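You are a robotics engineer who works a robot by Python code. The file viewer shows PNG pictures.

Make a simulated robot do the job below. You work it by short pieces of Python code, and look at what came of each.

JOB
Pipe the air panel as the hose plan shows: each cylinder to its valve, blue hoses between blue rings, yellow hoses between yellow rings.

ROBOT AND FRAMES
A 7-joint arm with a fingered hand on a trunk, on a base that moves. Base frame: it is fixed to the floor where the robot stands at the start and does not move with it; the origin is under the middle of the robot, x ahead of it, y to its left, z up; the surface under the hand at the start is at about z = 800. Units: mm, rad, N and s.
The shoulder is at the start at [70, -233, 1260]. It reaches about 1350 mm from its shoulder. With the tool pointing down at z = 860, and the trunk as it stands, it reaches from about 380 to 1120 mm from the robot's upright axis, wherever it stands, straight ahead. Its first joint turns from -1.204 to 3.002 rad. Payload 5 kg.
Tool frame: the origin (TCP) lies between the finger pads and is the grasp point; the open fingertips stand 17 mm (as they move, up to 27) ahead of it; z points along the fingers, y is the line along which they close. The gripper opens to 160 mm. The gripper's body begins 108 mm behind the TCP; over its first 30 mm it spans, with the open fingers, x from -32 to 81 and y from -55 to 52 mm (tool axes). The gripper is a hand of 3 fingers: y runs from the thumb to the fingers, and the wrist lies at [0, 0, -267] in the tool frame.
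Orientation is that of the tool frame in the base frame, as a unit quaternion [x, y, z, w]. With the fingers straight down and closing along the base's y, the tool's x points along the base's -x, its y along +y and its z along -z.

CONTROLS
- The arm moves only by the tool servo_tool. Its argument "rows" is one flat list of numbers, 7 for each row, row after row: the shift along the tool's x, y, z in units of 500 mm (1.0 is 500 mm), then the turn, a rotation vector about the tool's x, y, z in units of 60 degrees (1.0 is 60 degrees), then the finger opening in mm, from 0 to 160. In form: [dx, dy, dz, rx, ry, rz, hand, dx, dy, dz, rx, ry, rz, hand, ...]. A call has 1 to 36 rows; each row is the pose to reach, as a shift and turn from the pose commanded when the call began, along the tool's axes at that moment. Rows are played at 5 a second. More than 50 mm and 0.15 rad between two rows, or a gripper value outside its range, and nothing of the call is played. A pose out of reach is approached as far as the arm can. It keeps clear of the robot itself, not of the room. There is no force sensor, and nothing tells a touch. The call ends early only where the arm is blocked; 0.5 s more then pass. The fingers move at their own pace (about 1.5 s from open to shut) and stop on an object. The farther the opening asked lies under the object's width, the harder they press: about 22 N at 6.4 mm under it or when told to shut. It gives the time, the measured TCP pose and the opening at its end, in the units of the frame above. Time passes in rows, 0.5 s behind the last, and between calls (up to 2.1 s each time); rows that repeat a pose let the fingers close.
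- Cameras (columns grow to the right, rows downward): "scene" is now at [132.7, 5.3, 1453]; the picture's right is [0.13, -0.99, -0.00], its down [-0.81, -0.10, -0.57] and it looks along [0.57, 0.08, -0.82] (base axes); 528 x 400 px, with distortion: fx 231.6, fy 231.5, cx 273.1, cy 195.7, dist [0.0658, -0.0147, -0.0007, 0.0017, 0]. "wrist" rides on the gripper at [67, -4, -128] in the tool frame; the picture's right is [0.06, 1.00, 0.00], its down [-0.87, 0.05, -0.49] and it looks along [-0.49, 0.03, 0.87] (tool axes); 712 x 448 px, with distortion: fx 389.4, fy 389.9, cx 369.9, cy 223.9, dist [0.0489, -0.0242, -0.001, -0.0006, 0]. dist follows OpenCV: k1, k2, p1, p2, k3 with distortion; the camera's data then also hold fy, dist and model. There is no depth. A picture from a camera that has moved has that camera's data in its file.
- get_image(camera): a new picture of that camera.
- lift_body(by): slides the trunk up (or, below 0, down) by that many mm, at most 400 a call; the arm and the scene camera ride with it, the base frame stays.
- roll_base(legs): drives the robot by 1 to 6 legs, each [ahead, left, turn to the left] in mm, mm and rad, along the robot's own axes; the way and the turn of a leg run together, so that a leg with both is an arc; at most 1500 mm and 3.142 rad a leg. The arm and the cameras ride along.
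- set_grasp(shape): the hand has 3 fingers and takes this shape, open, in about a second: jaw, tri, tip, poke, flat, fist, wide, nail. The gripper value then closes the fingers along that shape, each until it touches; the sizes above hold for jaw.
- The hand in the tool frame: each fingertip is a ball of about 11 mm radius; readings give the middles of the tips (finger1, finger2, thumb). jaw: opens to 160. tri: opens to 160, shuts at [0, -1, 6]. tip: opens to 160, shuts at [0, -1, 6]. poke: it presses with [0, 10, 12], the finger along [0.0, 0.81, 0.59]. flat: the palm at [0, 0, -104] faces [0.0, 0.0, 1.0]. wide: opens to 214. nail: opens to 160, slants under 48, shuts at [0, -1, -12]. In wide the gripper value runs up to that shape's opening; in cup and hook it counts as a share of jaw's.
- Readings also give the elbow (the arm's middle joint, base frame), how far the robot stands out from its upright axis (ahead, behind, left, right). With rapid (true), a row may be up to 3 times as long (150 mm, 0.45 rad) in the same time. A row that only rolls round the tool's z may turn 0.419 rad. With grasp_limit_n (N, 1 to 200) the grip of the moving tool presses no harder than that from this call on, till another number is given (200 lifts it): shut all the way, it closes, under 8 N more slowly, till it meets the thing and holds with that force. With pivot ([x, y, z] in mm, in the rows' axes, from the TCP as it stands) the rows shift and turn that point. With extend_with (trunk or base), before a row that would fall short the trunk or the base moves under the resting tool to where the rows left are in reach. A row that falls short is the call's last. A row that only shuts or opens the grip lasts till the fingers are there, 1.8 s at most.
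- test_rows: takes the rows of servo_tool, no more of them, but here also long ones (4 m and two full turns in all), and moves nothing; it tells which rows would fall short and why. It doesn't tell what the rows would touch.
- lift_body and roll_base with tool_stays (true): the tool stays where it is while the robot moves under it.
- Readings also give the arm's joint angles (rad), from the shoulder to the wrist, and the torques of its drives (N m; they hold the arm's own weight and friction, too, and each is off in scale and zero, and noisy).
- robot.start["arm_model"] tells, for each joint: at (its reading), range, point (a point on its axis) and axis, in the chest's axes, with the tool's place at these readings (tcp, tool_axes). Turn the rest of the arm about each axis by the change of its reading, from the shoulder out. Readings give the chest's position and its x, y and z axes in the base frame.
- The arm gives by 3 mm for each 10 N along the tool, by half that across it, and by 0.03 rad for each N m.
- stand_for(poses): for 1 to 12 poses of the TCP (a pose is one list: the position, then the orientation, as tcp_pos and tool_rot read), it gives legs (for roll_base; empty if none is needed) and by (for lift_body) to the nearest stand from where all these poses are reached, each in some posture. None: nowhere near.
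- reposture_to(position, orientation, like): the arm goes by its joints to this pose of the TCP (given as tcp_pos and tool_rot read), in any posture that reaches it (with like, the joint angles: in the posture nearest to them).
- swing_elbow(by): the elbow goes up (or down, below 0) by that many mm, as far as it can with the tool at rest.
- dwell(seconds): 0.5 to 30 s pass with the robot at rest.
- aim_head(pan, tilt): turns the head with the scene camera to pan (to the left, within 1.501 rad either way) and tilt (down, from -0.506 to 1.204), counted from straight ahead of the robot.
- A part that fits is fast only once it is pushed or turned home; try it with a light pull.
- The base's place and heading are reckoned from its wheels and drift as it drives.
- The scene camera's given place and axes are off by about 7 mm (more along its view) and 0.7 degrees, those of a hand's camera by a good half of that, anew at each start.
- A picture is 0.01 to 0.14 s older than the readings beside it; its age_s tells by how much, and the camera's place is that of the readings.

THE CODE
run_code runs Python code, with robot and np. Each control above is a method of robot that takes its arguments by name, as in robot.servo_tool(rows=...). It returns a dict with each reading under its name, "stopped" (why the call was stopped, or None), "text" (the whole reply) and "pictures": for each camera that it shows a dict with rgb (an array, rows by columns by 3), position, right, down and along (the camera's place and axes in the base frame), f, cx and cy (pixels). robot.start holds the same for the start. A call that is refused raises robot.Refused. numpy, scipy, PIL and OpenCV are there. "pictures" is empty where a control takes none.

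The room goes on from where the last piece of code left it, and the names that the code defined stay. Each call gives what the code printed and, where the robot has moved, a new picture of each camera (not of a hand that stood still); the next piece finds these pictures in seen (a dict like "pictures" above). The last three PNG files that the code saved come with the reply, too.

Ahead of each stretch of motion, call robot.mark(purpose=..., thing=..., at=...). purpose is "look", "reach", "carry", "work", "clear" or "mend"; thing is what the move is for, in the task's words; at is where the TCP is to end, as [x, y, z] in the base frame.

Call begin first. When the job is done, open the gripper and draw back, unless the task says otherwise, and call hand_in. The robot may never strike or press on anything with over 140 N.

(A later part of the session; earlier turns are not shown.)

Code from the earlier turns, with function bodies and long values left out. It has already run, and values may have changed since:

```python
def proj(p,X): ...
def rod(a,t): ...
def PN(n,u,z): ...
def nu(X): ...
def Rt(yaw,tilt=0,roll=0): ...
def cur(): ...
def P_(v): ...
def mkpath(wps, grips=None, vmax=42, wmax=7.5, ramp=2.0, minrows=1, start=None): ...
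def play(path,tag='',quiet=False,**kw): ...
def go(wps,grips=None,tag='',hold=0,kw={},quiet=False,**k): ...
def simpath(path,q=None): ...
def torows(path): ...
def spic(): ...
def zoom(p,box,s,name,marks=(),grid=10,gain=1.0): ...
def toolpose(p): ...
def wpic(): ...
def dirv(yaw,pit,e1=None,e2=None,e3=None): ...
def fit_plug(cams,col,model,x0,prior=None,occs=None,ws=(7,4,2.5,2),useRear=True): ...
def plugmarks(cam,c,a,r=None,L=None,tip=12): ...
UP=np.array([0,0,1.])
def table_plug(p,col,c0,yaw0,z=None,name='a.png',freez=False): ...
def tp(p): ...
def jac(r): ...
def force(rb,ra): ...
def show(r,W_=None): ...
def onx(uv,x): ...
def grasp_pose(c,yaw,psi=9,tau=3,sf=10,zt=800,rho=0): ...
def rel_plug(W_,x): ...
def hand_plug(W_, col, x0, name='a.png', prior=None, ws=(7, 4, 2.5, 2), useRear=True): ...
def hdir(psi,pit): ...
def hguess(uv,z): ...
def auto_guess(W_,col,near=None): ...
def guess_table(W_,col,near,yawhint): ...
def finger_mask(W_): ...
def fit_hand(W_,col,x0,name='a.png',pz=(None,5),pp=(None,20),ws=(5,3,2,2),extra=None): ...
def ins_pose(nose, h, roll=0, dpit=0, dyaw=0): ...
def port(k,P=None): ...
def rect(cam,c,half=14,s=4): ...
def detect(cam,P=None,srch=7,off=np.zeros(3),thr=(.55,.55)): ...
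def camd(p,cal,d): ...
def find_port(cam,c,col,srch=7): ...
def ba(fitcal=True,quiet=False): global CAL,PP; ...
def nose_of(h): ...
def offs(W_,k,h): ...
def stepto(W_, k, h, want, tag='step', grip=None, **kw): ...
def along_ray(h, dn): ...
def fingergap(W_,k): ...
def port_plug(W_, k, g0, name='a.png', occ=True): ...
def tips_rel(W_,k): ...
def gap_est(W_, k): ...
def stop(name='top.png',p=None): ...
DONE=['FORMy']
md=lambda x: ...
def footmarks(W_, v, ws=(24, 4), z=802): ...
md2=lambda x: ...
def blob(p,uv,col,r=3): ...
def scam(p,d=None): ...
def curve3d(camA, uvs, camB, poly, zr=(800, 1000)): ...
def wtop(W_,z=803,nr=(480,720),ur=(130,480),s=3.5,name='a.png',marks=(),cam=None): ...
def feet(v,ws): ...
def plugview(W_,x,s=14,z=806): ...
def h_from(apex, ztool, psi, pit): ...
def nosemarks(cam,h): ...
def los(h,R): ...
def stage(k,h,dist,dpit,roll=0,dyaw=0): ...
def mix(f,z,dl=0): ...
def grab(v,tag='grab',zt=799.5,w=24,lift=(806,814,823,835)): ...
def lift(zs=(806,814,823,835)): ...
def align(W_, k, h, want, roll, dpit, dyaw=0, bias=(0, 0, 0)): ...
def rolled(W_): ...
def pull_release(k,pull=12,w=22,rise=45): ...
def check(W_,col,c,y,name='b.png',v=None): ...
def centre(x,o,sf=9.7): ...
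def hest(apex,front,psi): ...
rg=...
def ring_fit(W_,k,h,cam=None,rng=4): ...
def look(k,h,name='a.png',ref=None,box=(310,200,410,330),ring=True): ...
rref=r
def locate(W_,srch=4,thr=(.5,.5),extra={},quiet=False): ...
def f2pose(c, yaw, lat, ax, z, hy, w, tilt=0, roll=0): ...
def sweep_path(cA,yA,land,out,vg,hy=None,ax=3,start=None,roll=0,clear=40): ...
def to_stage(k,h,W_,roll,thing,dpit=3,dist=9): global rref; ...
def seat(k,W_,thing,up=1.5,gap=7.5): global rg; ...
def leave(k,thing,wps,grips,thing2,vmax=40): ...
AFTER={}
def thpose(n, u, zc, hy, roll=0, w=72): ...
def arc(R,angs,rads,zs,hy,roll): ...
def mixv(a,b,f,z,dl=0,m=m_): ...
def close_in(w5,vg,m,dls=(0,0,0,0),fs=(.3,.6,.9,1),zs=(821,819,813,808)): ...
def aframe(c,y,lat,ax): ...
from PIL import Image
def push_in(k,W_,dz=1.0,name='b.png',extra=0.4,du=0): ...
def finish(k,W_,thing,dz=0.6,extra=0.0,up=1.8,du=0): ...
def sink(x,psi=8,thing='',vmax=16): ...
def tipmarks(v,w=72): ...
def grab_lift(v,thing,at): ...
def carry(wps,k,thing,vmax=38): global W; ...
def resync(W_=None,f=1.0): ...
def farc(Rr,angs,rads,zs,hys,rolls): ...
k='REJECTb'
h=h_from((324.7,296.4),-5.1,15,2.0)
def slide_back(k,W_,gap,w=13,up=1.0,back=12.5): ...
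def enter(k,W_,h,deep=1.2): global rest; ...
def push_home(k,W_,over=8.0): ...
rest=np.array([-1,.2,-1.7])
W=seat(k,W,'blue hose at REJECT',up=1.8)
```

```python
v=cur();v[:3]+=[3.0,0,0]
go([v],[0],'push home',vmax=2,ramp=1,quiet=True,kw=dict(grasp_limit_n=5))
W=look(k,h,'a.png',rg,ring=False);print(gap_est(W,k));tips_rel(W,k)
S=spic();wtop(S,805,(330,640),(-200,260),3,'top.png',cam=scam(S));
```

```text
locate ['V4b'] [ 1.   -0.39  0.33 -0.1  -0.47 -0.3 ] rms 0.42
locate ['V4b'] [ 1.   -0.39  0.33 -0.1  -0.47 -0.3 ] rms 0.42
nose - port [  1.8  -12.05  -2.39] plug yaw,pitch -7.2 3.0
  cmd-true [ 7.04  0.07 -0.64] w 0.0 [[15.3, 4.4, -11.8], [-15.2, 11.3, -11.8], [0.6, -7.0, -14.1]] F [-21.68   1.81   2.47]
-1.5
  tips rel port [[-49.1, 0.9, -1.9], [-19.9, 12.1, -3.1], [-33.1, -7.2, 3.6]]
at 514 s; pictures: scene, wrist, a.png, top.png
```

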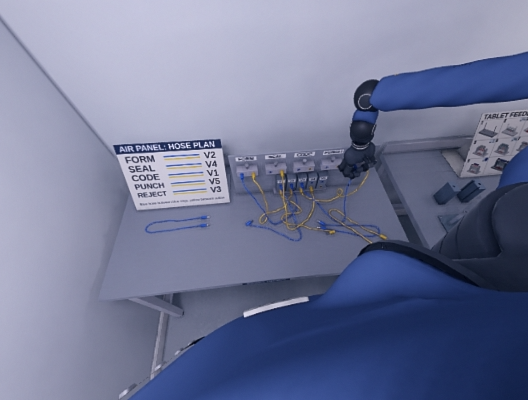

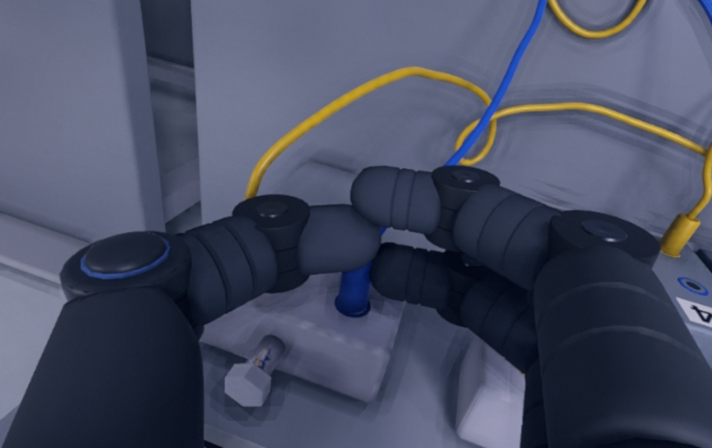

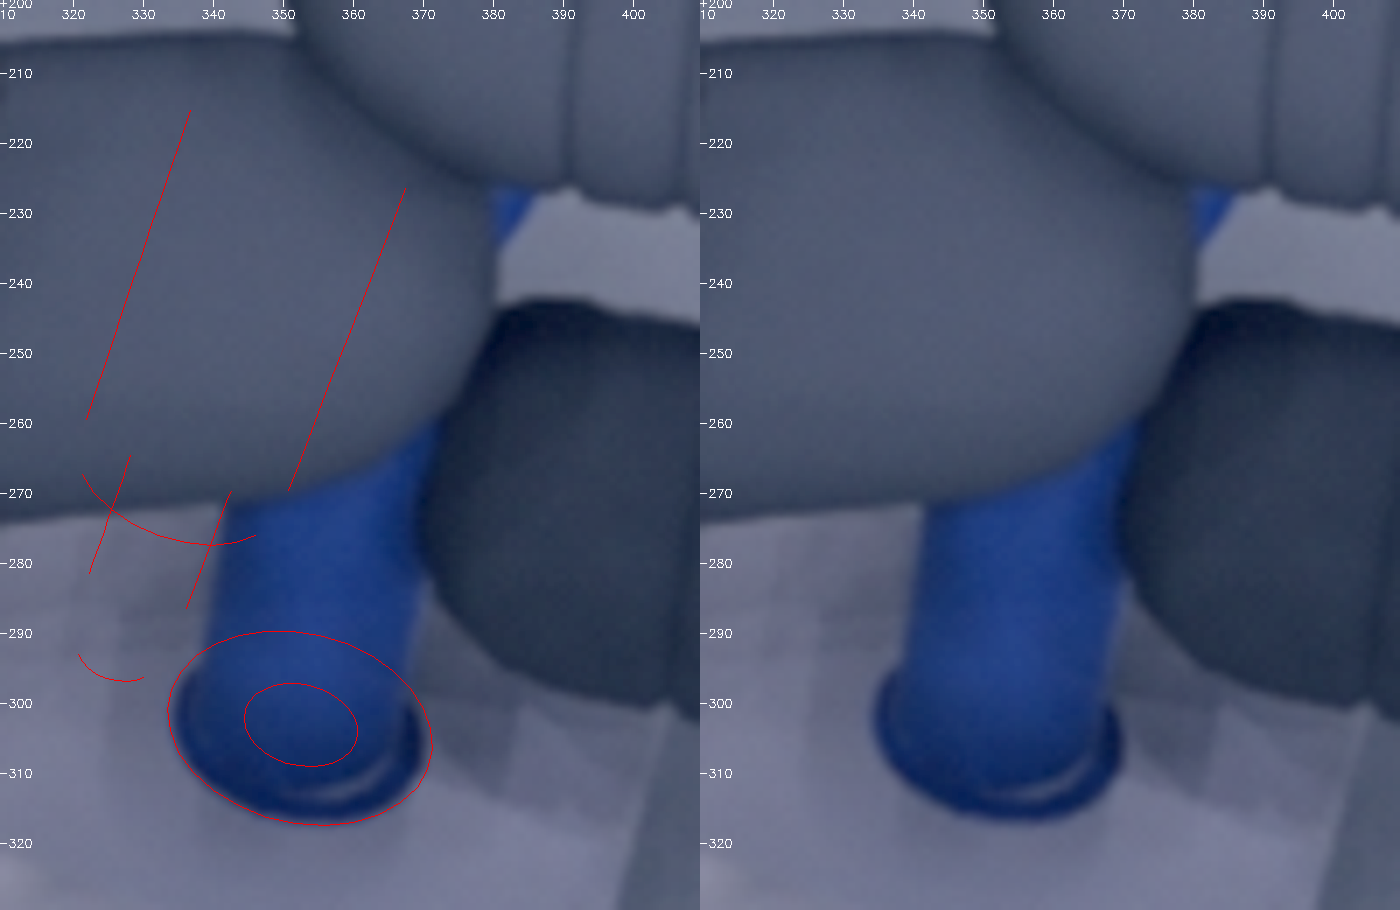

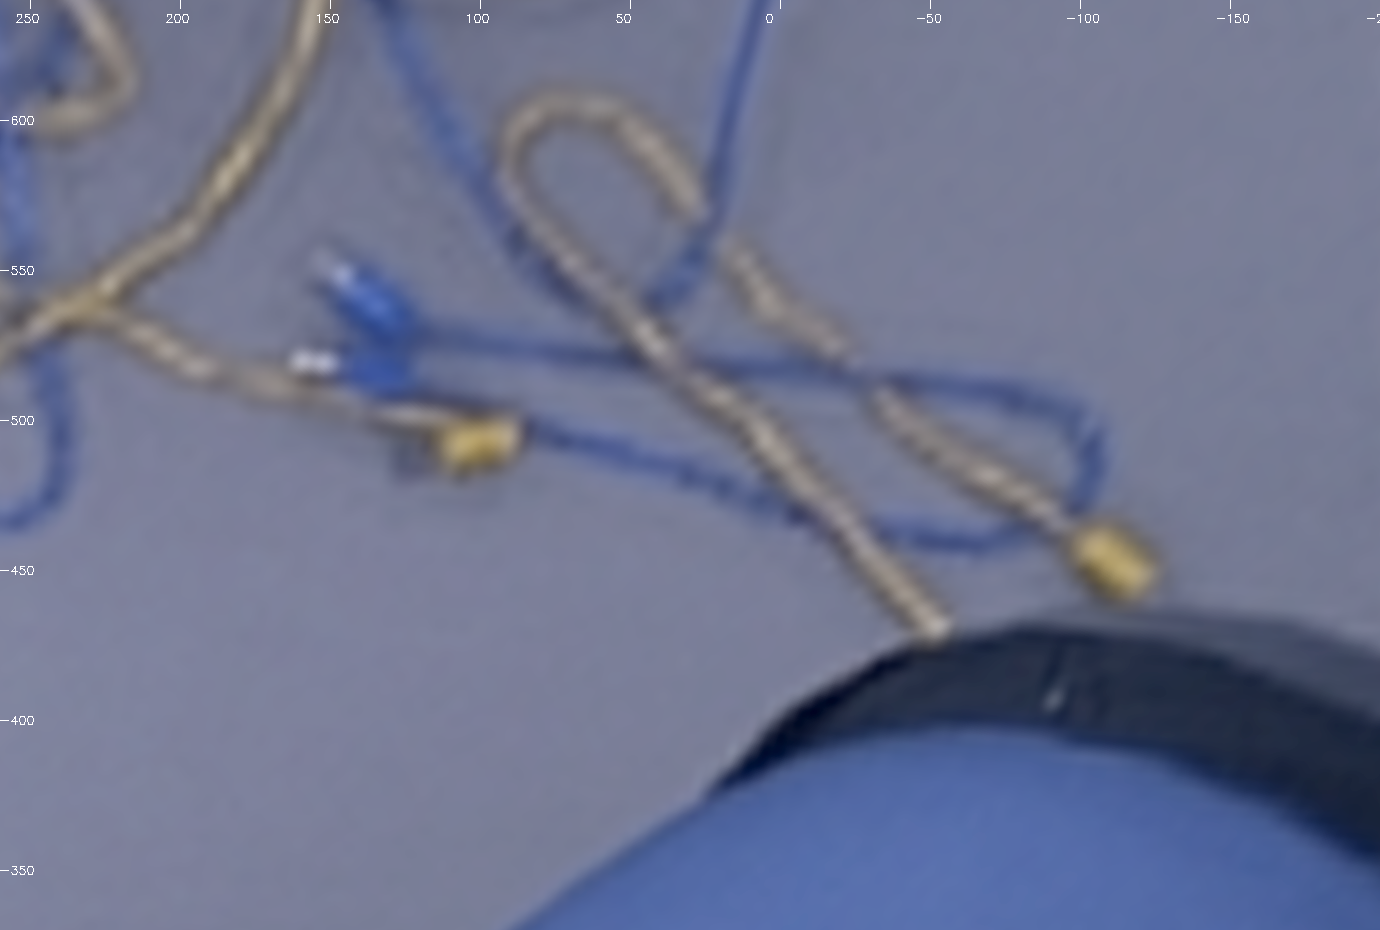

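```python
DONE.append(k)
p1=pull_release(k)
vl=[412,-62,880,186,0,0]
wps=[[570,-15,1035,35,2,-6],[465,-45,965,130,0,0],vl]
p2=mkpath(wps,[36,50,60],start=p1[-1][:6],vmax=40,wmax=8.2);print(len(p2));q=simpath(np.vstack([p1,p2]))
print(robot.test_rows(rows=torows(np.vstack([p1,p2])))['text'][:300])
p3=mkpath([[412,-72,805,187,2,0],[450,-30,960,170,2,0],[530,50,1150,145,2,0],[550,120,1360,120,2,0],[505,380,1370,105,2,0],[425,600,1320,92,2,0]],[0]*6,start=np.array(vl,float),vmax=40);simpath(p3,q)
```

```text
24
  ok [ 0.75  1.64 -1.71  2.15 -0.68 -0.42 -2.61] elbow [ 280.38 -333.37 1548.17]
every row is in reach
fingertips at the last pose, as now bent (base frame): [[382.0, -203.0, 891.0], [351.0, -204.0, 892.0], [370.0, -188.0, 894.0]]
  fail at [ 469.51  494.62 1354.06   98.27    2.      0.      0.  ] [-1.05  2.53  1.39  2.38 -1.29  0.36  0.4 ] 7.5 0.02
at 514 s; pictures: scene, wrist
```

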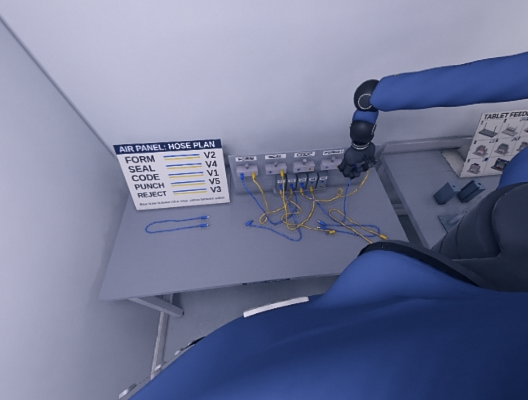

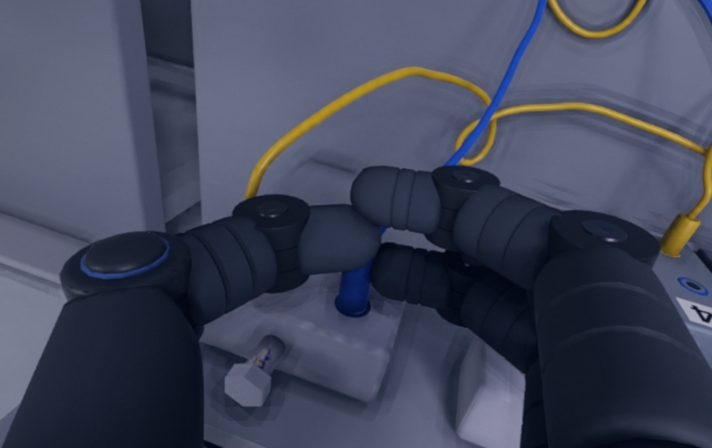

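```python
def leave(k,thing,wps,grips,thing2,vmax=40,wmax=8.2):
    p1=pull_release(k)
    p2=mkpath(wps,grips,start=p1[-1][:6],vmax=vmax,wmax=wmax);p2[:,6]=np.maximum(p2[:,6],np.linspace(22,min(40,grips[-1]),len(p2)));print(len(p2))
    simpath(np.vstack([p1,p2]))
    robot.mark(purpose='clear',thing=thing,at=list(P_(p1[-1])))
    play(p1,'release',True);Wr=wpic();locate(Wr,quiet=True);AFTER[k]=Wr
    q=proj(Wr['cam'],PN(*port(k)));z_=zoom(Wr,(int(q[0])-40,int(q[1])-60,int(q[0])+40,int(q[1])+29),5,None,gain=1.7)
    Image.fromarray(np.hstack([Wr['rgb'][:z_.shape[0]],z_])).save('a.png');print('gap after',gap_est(Wr,k))
    robot.mark(purpose='reach',thing=thing2,at=list(P_(wps[-1])))
    return play(p2,'reach')
r0=leave('REJECTb','blue hose at REJECT',wps,[36,44,50],'yellow hose for PUNCH, first plug')
W=wpic();wtop(W,806,(320,560),(-190,50),5,'b.png');
```

```text
24
  ok [ 0.75  1.64 -1.71  2.15 -0.68 -0.42 -2.61] elbow [ 280.38 -333.37 1548.17]
gap after -0.3
t 521.9 nuz [410.93 -63.17 880.4 ] ytr [186.1   -0.17   0.44] w 49.4 tips [[14.6, 35.5, -11.9], [-15.1, 36.2, -10.8], [0.6, -36.6, -12.7]] stopped None
   q [1.196, 1.662, -2.122, 2.173, -0.73, -0.45, -2.616] tau [4.06, 17.14, 9.72, 1.81, 0.5, 0.59, -0.47] elbow [ 260.59 -336.31 1538.4 ] trunk [-942.0, -3.0]
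   err nuz [-1.07 -1.17  0.4 ] ang [ 0.1  -0.17  0.44]
at 522 s; pictures: scene, wrist, a.png, b.png
```

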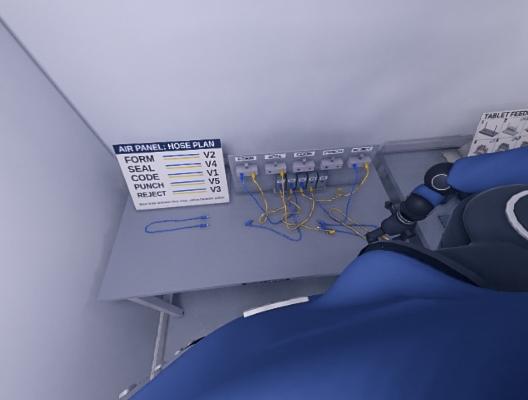

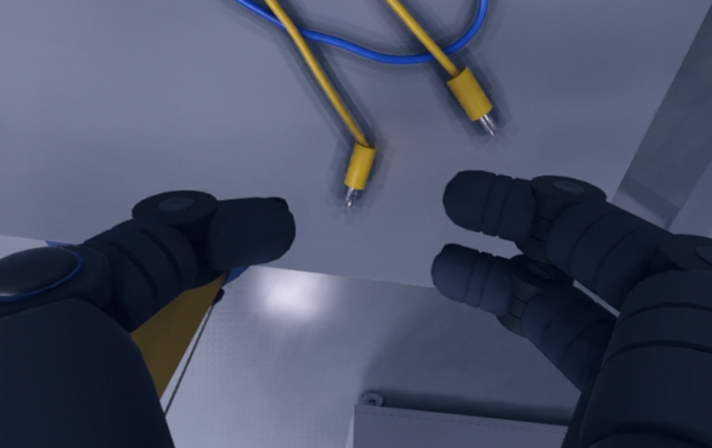

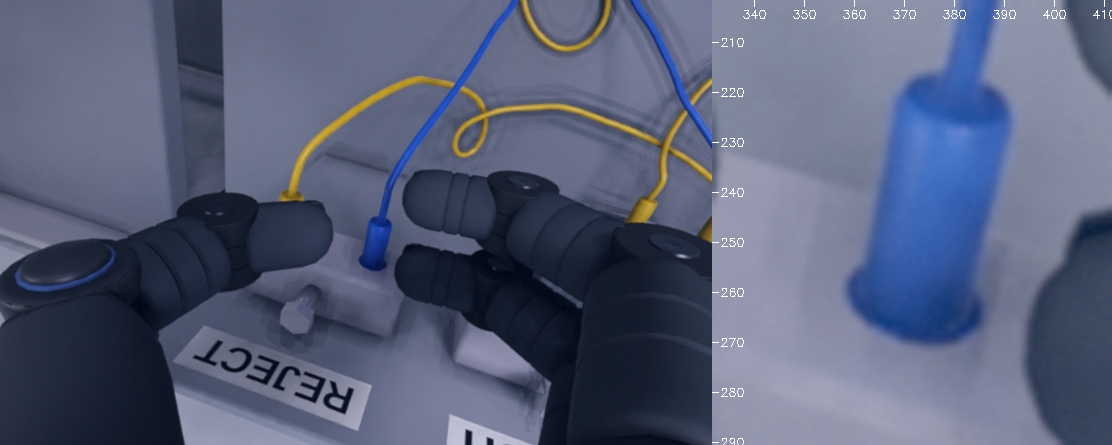

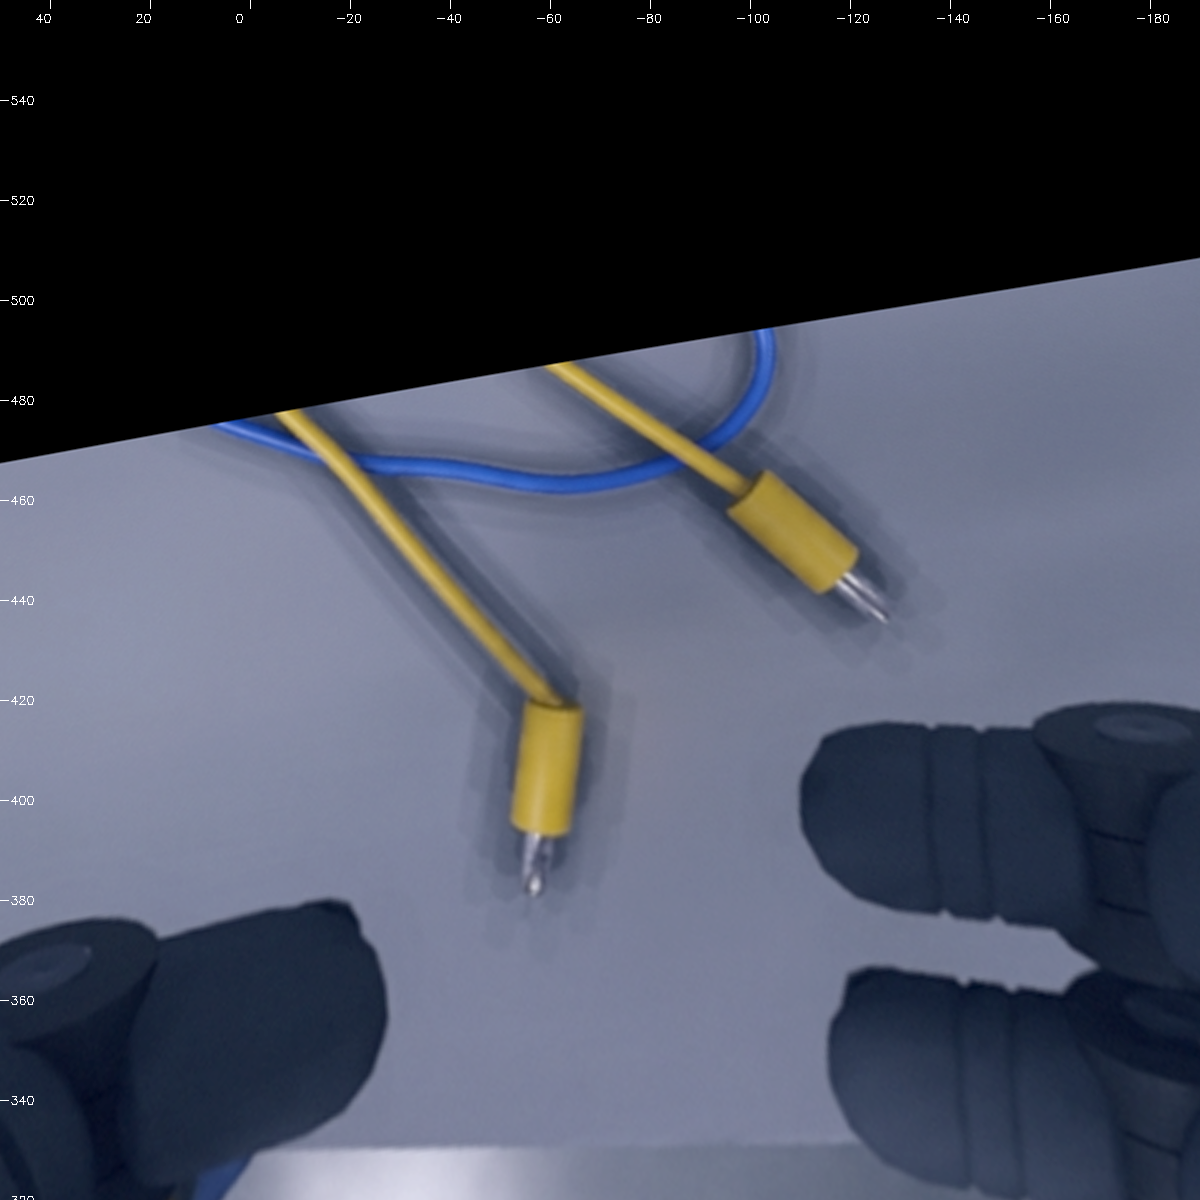

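```python
x=table_plug(W,'y',(406,-59),173,name=None)
def sink(x,psi=8,thing='',vmax=18):
    vg=grasp_pose(x[:2],x[2],psi,2,8.8);v0=cur();off=v0[:3]-tp(W)[:3];v1=vg.copy();v1[2]=805;v1[:2]+=off[:2]*.5
    vm=v1.copy();vm[2]=max(816,805+(v0[2]-805)*.3)
    robot.mark(purpose='reach',thing=thing,at=list(P_(vg)))
    go([vm,v1],[26,24],'sink',vmax=vmax,wmax=5,ramp=1.2,quiet=True)
sink(x,6,'yellow hose for PUNCH, first plug')
W=wpic();x2,o=check(W,'y',x[:2],x[2],name=None)
print(centre(x2,o,10.3)-cur())
```

```text
plug [407.16 -59.43 172.95 805.9   -0.01] rms 0.61 n 36
plug [405.25 -60.83 173.22 805.69  -0.23] rms 0.41 n 35
s,lat,z of f1,f2,thumb [[42.5, 19.7, 16.9], [11.8, 23.9, 17.9], [22.2, -25.1, 19.4]] hand [417.7 -62.1 805.7 179.2   1.8  -0.1]
[-1.49  0.11  0.    0.    0.    0.  ]
at 524 s; pictures: scene, wrist
```

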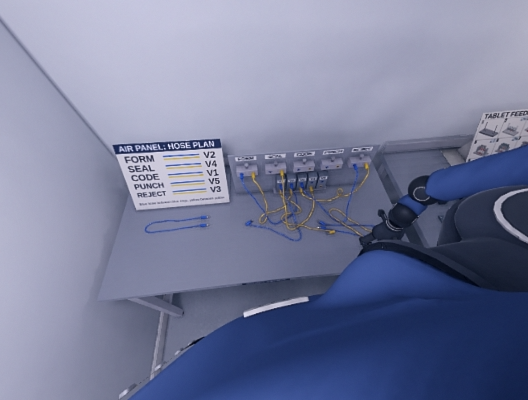

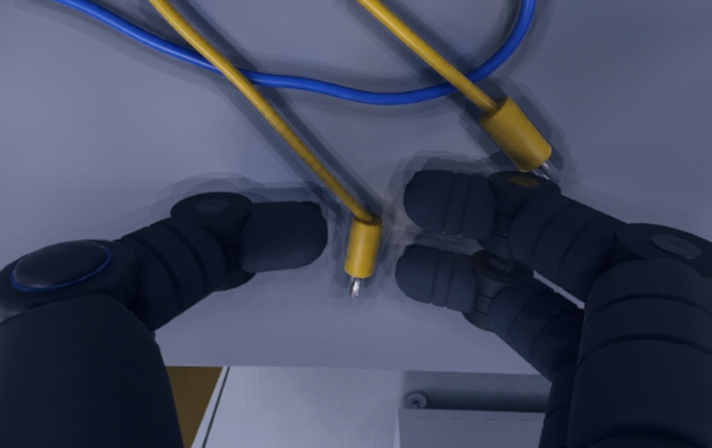

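```python
W=grab_lift(centre(x2,o,10.3),'yellow hose for PUNCH to V5',PN(*port('V5y')))
```

```text
dz -0.9
closed 0.4 [[14.9, 7.4, -13.3], [-15.0, 10.9, -11.1], [1.1, -14.3, -12.4]] [414.95 -60.71 799.9 ]
0.0 [[14.9, 7.4, -13.3], [-15.5, 10.2, -11.5], [1.1, -14.3, -12.4]]
at 528 s; pictures: scene, wrist, a.png
```

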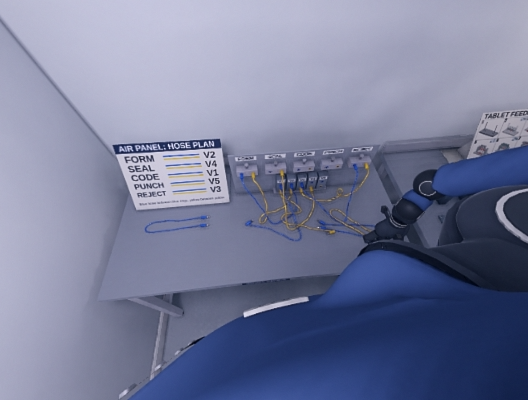

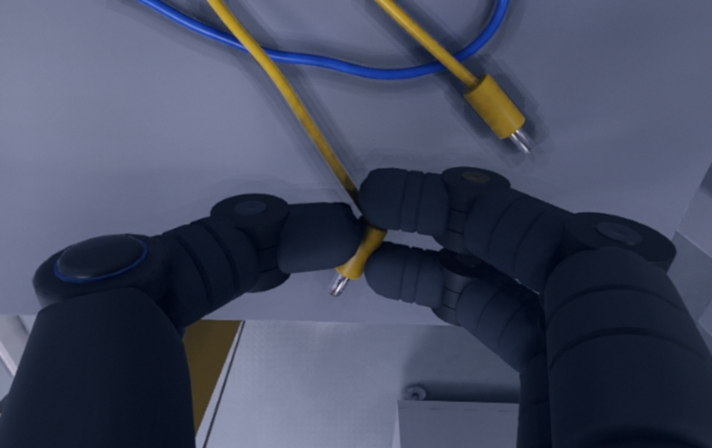

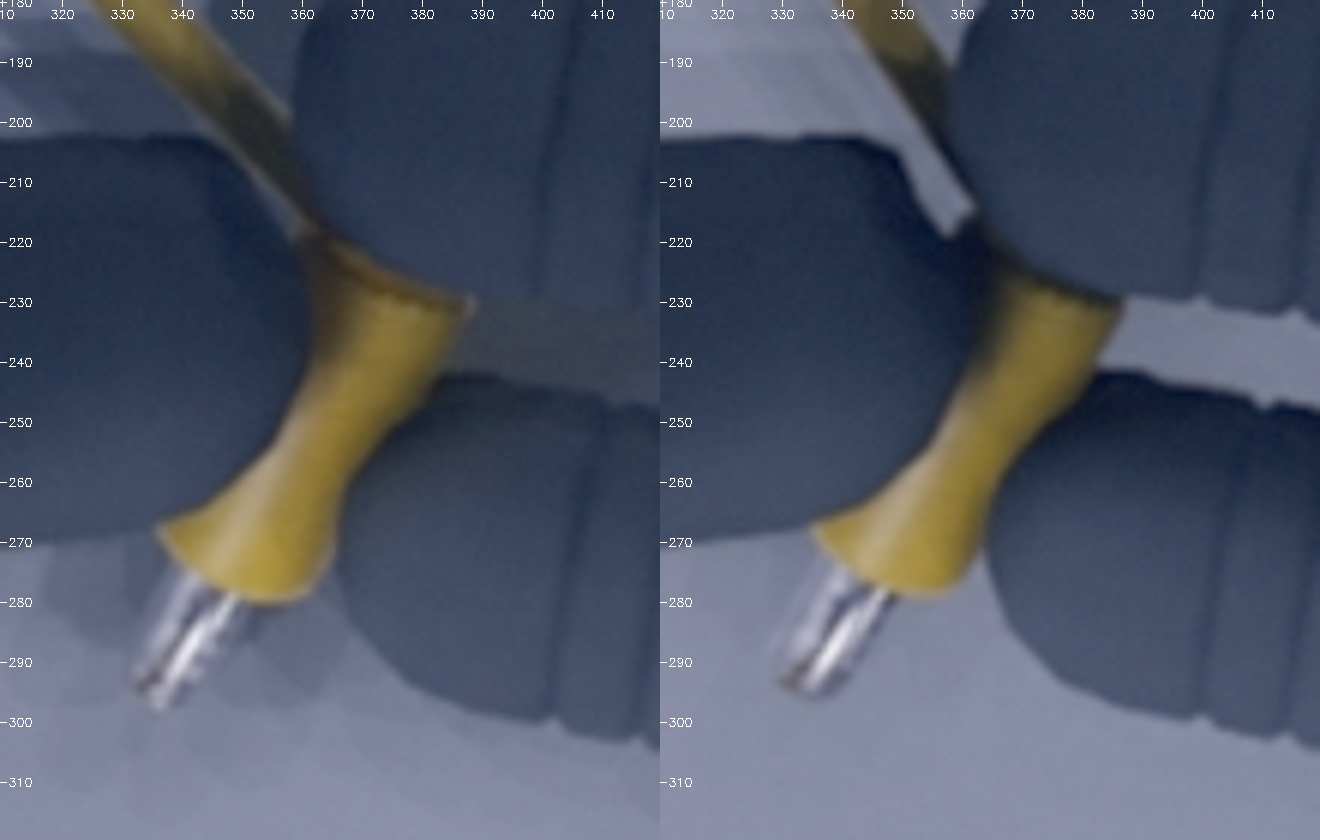

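```python
wps=[[395,10,838,179,2,0],[385,105,822,180,2,0],[385,112,801.5,180,2,0]]
p=mkpath(wps,[0]*3,vmax=26);v=np.array(wps[-1],float)
v2=v+[0,0,3.5,-6,0,0];v3=v+[0,0,3.5,-13,0,0]
p=np.vstack([p,np.r_[v,0],np.r_[v,24],np.r_[v2,24],np.r_[v3,24]]);simpath(p)
robot.mark(purpose='mend',thing='yellow hose for PUNCH: grip its plug anew',at=list(P_(v)))
play(p,'set down')
W=wpic();x2,o=check(W,'y',(376,117),157,name='b.png')
S=spic();wtop(S,805,(330,640),(-200,260),3,'top.png',cam=scam(S));
```

```text
ok [ 0.74  1.28 -1.73  2.16 -0.81 -0.64 -1.96] elbow [ 394.68 -259.36 1401.83]
t 531.5 nuz [384.7  110.99 805.2 ] ytr [167.41   1.94   0.31] w 24.7 tips [[15.0, 23.3, -11.3], [-14.3, 23.3, -12.3], [0.0, -23.0, -12.6]] stopped None
   q [1.038, 1.258, -2.093, 2.183, -0.717, -0.637, -1.922] tau [15.32, 17.52, 10.84, 4.72, 0.09, 0.6, -0.44] elbow [ 431.09 -237.22 1431.3 ] trunk [-942.0, -3.0]
   err nuz [-0.3  -1.01  0.2 ] ang [ 0.41 -0.06  0.31]
plug [367.22 115.01 121.22 806.     0.  ] rms 0.0 n 0
s,lat,z of f1,f2,thumb [[52.3, -7.2, 16.2], [32.0, 13.8, 18.2], [8.6, -28.6, 17.9]] hand [384.4 110.4 805.3 167.3   1.9   0.2]
at 532 s; pictures: scene, wrist, b.png, top.png
```

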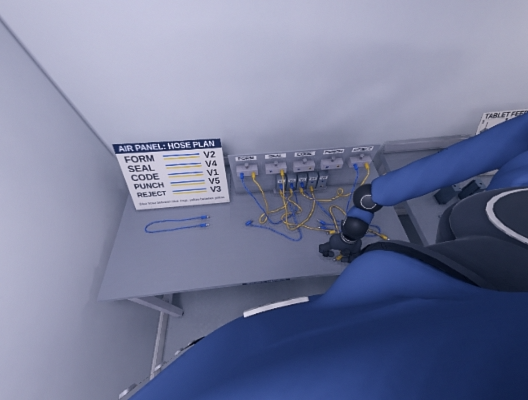

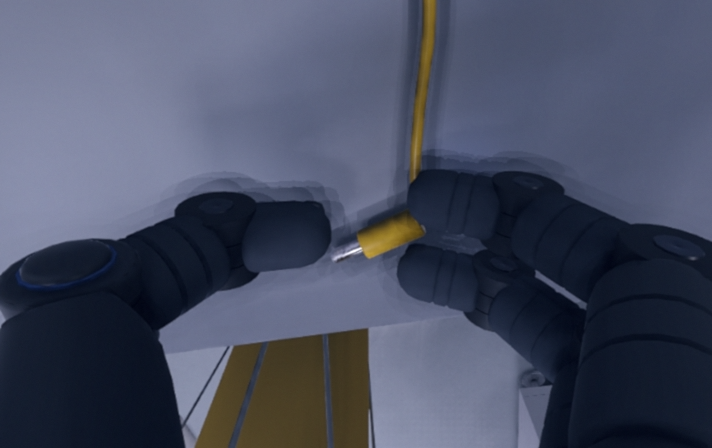

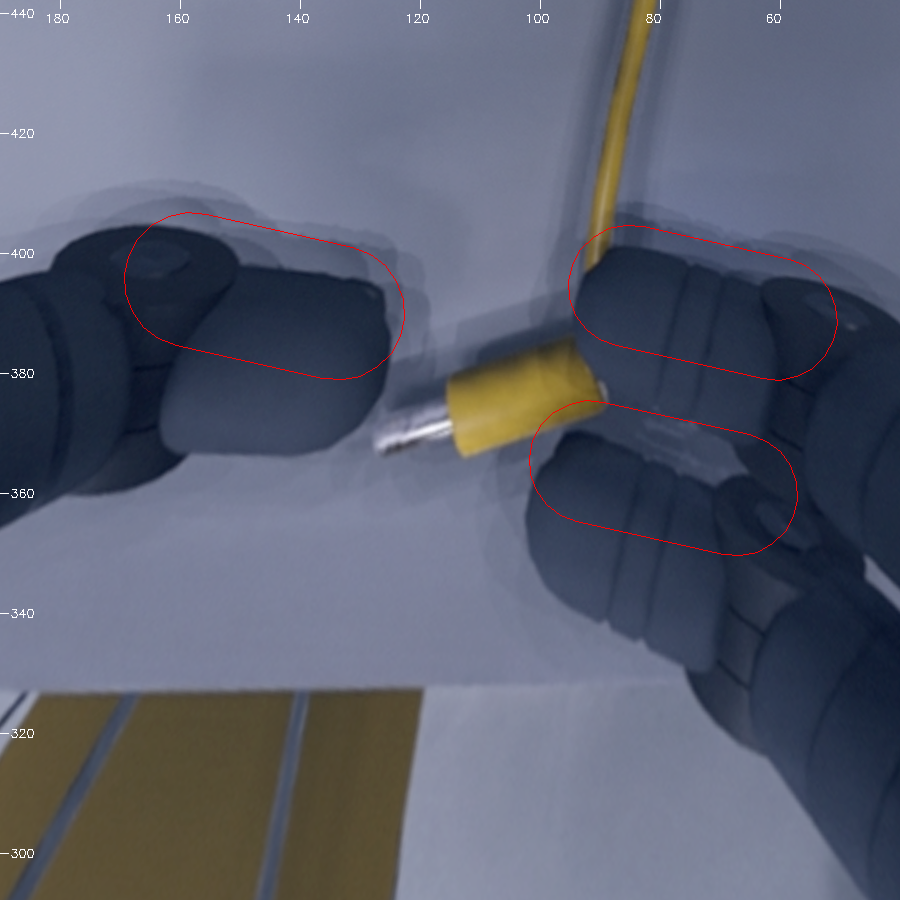

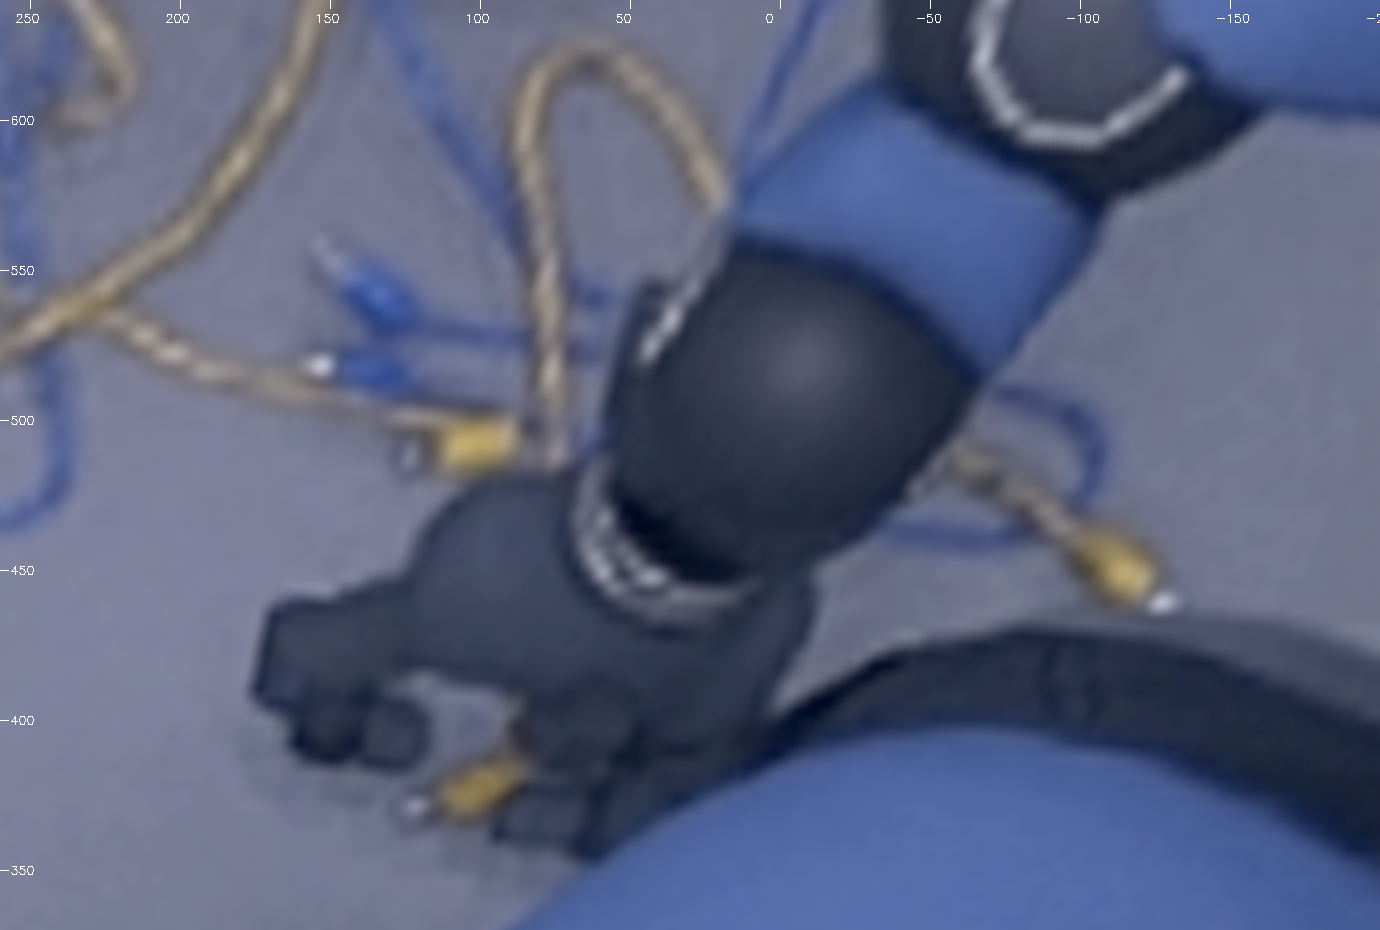

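```python
Rr=np.array([380.,92.])
def th24(n,u,z,hy,tilt=2):
    p=nu(PN(n,u,0)-Rt(hy,tilt,0)@np.array([0,-23.5,-12.6]));return np.array([p[0],p[1],z,hy,tilt,0])
wl=[th24(*(Rr+r_*np.array([np.cos(np.radians(a)),np.sin(np.radians(a))])),z,hy) for a,r_,z,hy in zip([78,95,115,135,152],[32,28,28,28,28],[803,802.5,802.5,802.5,802.5],[168,169,170,171,172])]
p=mkpath(wl,[24]*len(wl),vmax=9,ramp=1)
vg=grasp_pose((367,94),172,6,2,8.8);vb=vg.copy();vb[2]=805
vm=(wl[-1]+vb)/2;vm[1]+=3;vm[2]=805
p=np.vstack([p,mkpath([vm,vb],[24,24],vmax=12,ramp=1,start=wl[-1])]);print(p.round(1))
robot.mark(purpose='mend',thing='yellow hose for PUNCH: turn its plug in line',at=list(P_(vb)))
play(p,'turn plug',True)
W=wpic();x2,o=check(W,'y',(367,94),170,name='b.png')
```

```text
[[384.6 108.  804.3 167.2   2.    0.   24. ]
 [381.5 100.6 803.  168.    2.    0.   24. ]
 [374.2  97.4 802.5 168.8   2.    0.   24. ]
 [366.3  95.2 802.5 169.7   2.    0.   24. ]
 [359.1  91.5 802.5 170.6   2.    0.   24. ]
 [353.6  85.5 802.5 171.5   2.    0.   24. ]
 [351.6  81.9 802.5 172.    2.    0.   24. ]
 [355.   85.1 803.6 172.8   2.   -0.   24. ]
 [362.9  90.1 805.  174.7   2.   -0.1  24. ]
 [372.1  92.6 805.  176.9   2.   -0.2  24. ]
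 [376.9  93.2 805.  178.    2.   -0.2  24. ]]
plug [367.  94. 170. 806.   0.] rms 0.0 n 0
s,lat,z of f1,f2,thumb [[41.8, 21.6, 15.9], [12.3, 24.6, 17.6], [20.6, -22.2, 17.8]] hand [378.1  91.4 805.2 178.    2.1  -0. ]
at 535 s; pictures: scene, wrist, b.png
```

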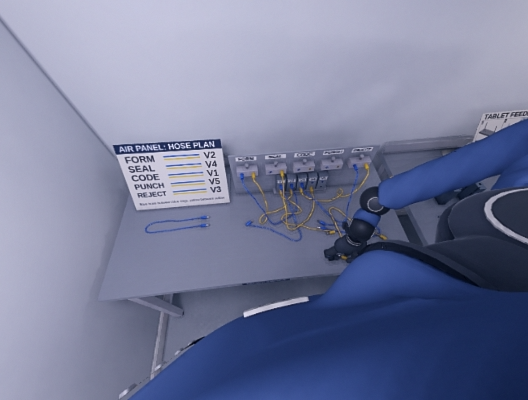

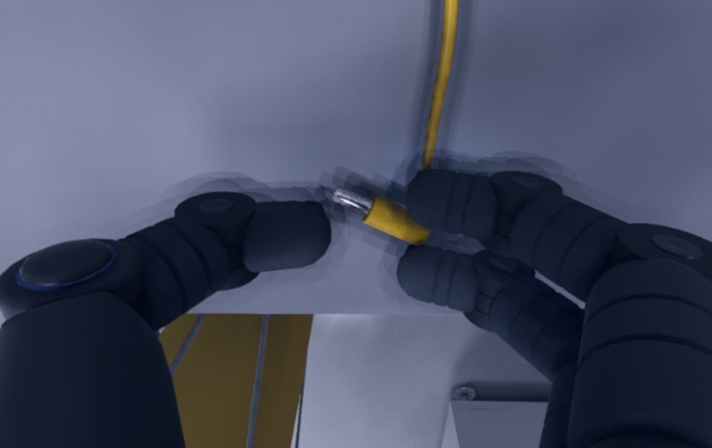

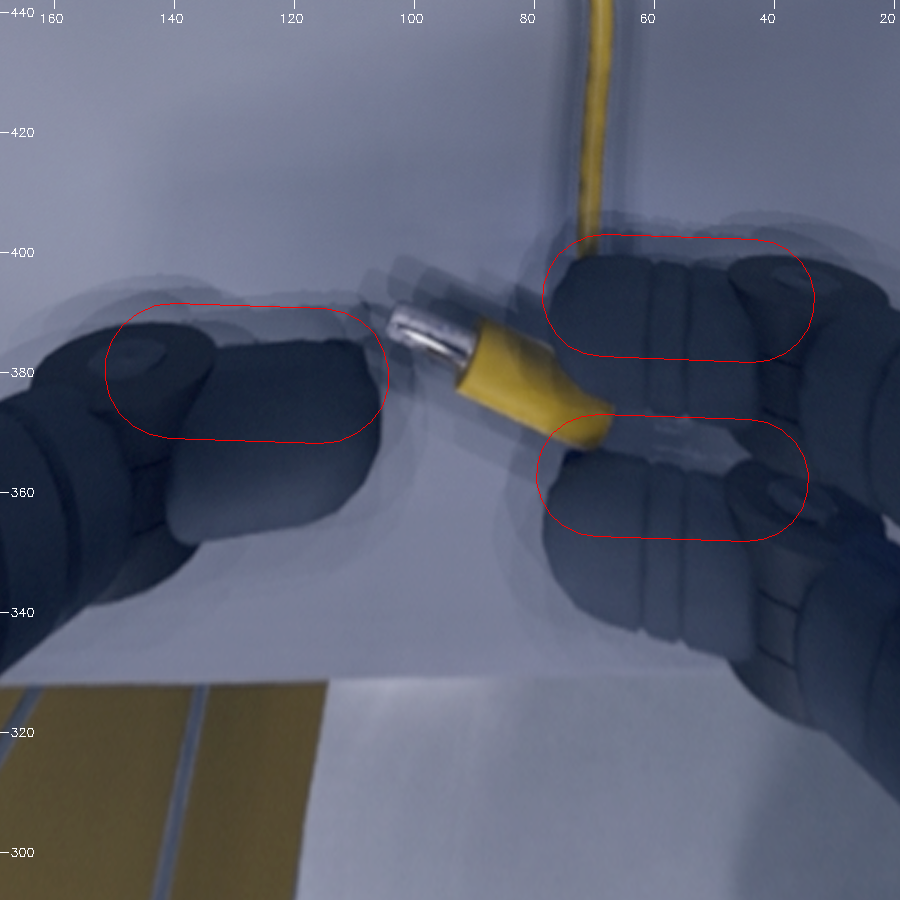

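```python
Rr=np.array([371.,69.])
v0=cur();v1=v0+[0,0,14,0,0,0];v2=v0+[8,-10,34,0,-1,3]
w0=arc(Rr,[28,28],[50,48],[830,815],178,6)
wl=arc(Rr,[28,45,70,95,120,143],[34,29,28,28,28,28],[814]*6,178,6)
p=np.vstack([np.r_[v1,26],np.r_[v2,50],mkpath(w0,[72,72],vmax=16,ramp=1,start=v2),mkpath(wl,[72]*6,vmax=11,ramp=1,start=w0[-1])]);p[2:,6]=72;print(len(p));simpath(p)
robot.mark(purpose='mend',thing='yellow hose for PUNCH: turn its plug in line',at=list(P_(wl[-1])))
play(p,'turn plug',True)
W=wpic();wtop(W,806,(300,470),(-10,160),6,'b.png');
```

```text
15
  ok [ 0.68  1.38 -1.75  2.22 -0.8  -0.76 -2.18] elbow [ 361.05 -287.01 1435.93]
at 538 s; pictures: scene, wrist, b.png
```

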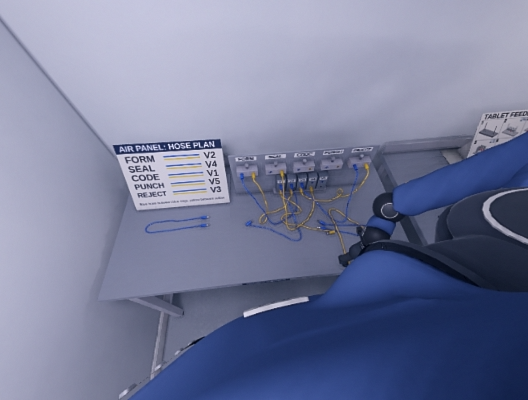

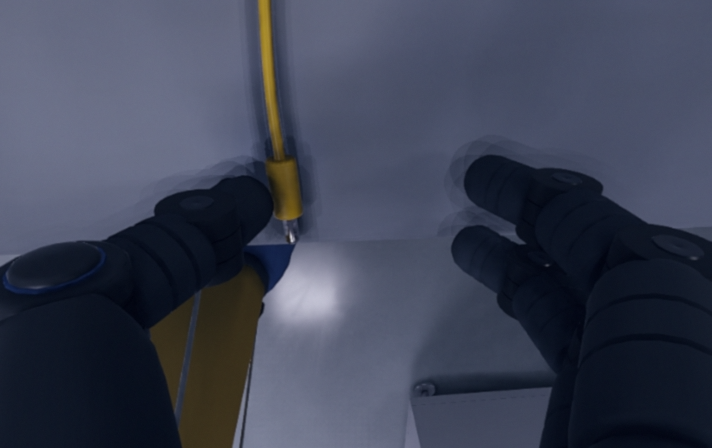

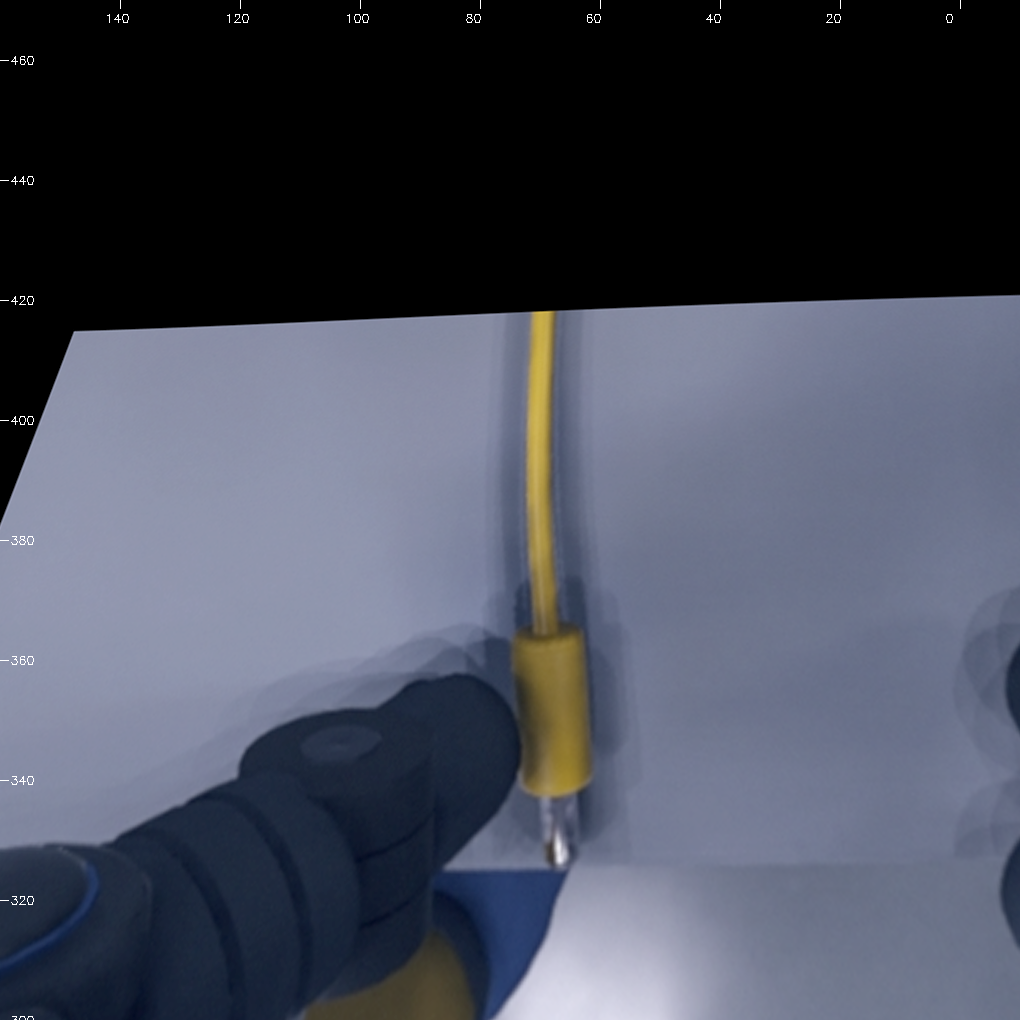

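```python
x=table_plug(W,'y',(352,68),183,name=None)
vg=grasp_pose(x[:2],x[2],6,2,8.8);off=cur()[:3]-tp(W)[:3];vg[:2]+=off[:2]*.4
m=nu(np.cross(UP,dirv(x[2],0)))
p=close_in(cur(),vg,m,fs=(.45,.85,1,1),zs=(824,822,816,809));simpath(p)
robot.mark(purpose='reach',thing='yellow hose for PUNCH, first plug',at=list(P_(vg)))
play(p,'close in',True)
W=wpic();x2,o=check(W,'y',x[:2],x[2],name=None);print(centre(x2,o,10.0)-cur())
```

```text
plug [352.06  68.12 183.06 805.51  -0.17] rms 0.58 n 31
  ok [ 0.85  1.35 -1.93  2.18 -0.68 -0.64 -2.42] elbow [ 383.28 -275.07 1435.52]
plug [352.58  68.68 183.73 805.12  -0.4 ] rms 0.64 n 37
s,lat,z of f1,f2,thumb [[40.6, 21.8, 17.4], [9.8, 25.4, 17.0], [20.4, -25.5, 19.5]] hand [362.8  69.  805.9 189.2   2.    0. ]
[0.14 0.39 0.   0.   0.   0.  ]
at 539 s; pictures: scene, wrist
```

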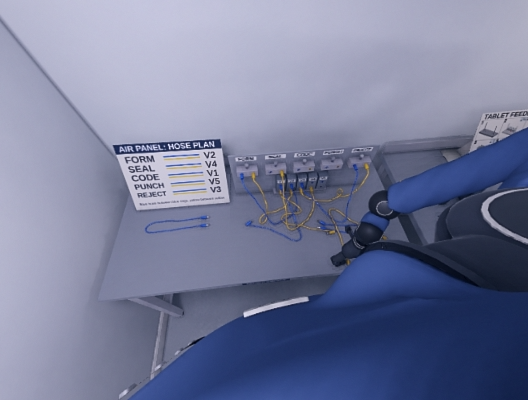

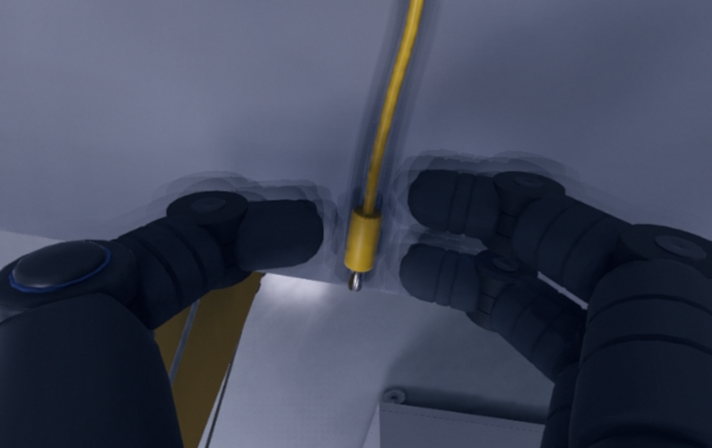

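```python
W=grab_lift(centre(x2,o,10.0),'yellow hose for PUNCH to V5',PN(*port('V5y')))
S=spic();wtop(S,805,(300,760),(-230,400),2,'top.png',cam=scam(S));
wps=[[372,190,880,160,2,0],[385,350,930,130,2,0],[410,480,1040,115,2,0],[420,560,1170,105,2,0],[420,620,1315,95,2,0]]
p=mkpath(wps,[0]*len(wps),vmax=36);simpath(p);print(len(p),robot.test_rows(rows=torows(p))['text'][:300])
```

```text
dz 0.9
closed 2.6 [[14.6, 10.2, -12.0], [-14.4, 11.3, -10.3], [0.1, -15.7, -12.8]] [362.76  69.68 799.  ]
0.8 [[14.6, 6.5, -11.9], [-14.8, 11.0, -11.4], [0.1, -15.7, -12.8]]
  ok [ 2.04  0.29 -1.78  2.25 -1.2   0.29  0.65] elbow [ 607.9   238.65 1795.49]
24 every row is in reach
fingertips at the last pose, as now bent (base frame): [[586.0, 436.0, 1323.0], [589.0, 466.0, 1325.0], [611.0, 445.0, 1326.0]]
at 543 s; pictures: scene, wrist, a.png, top.png
```

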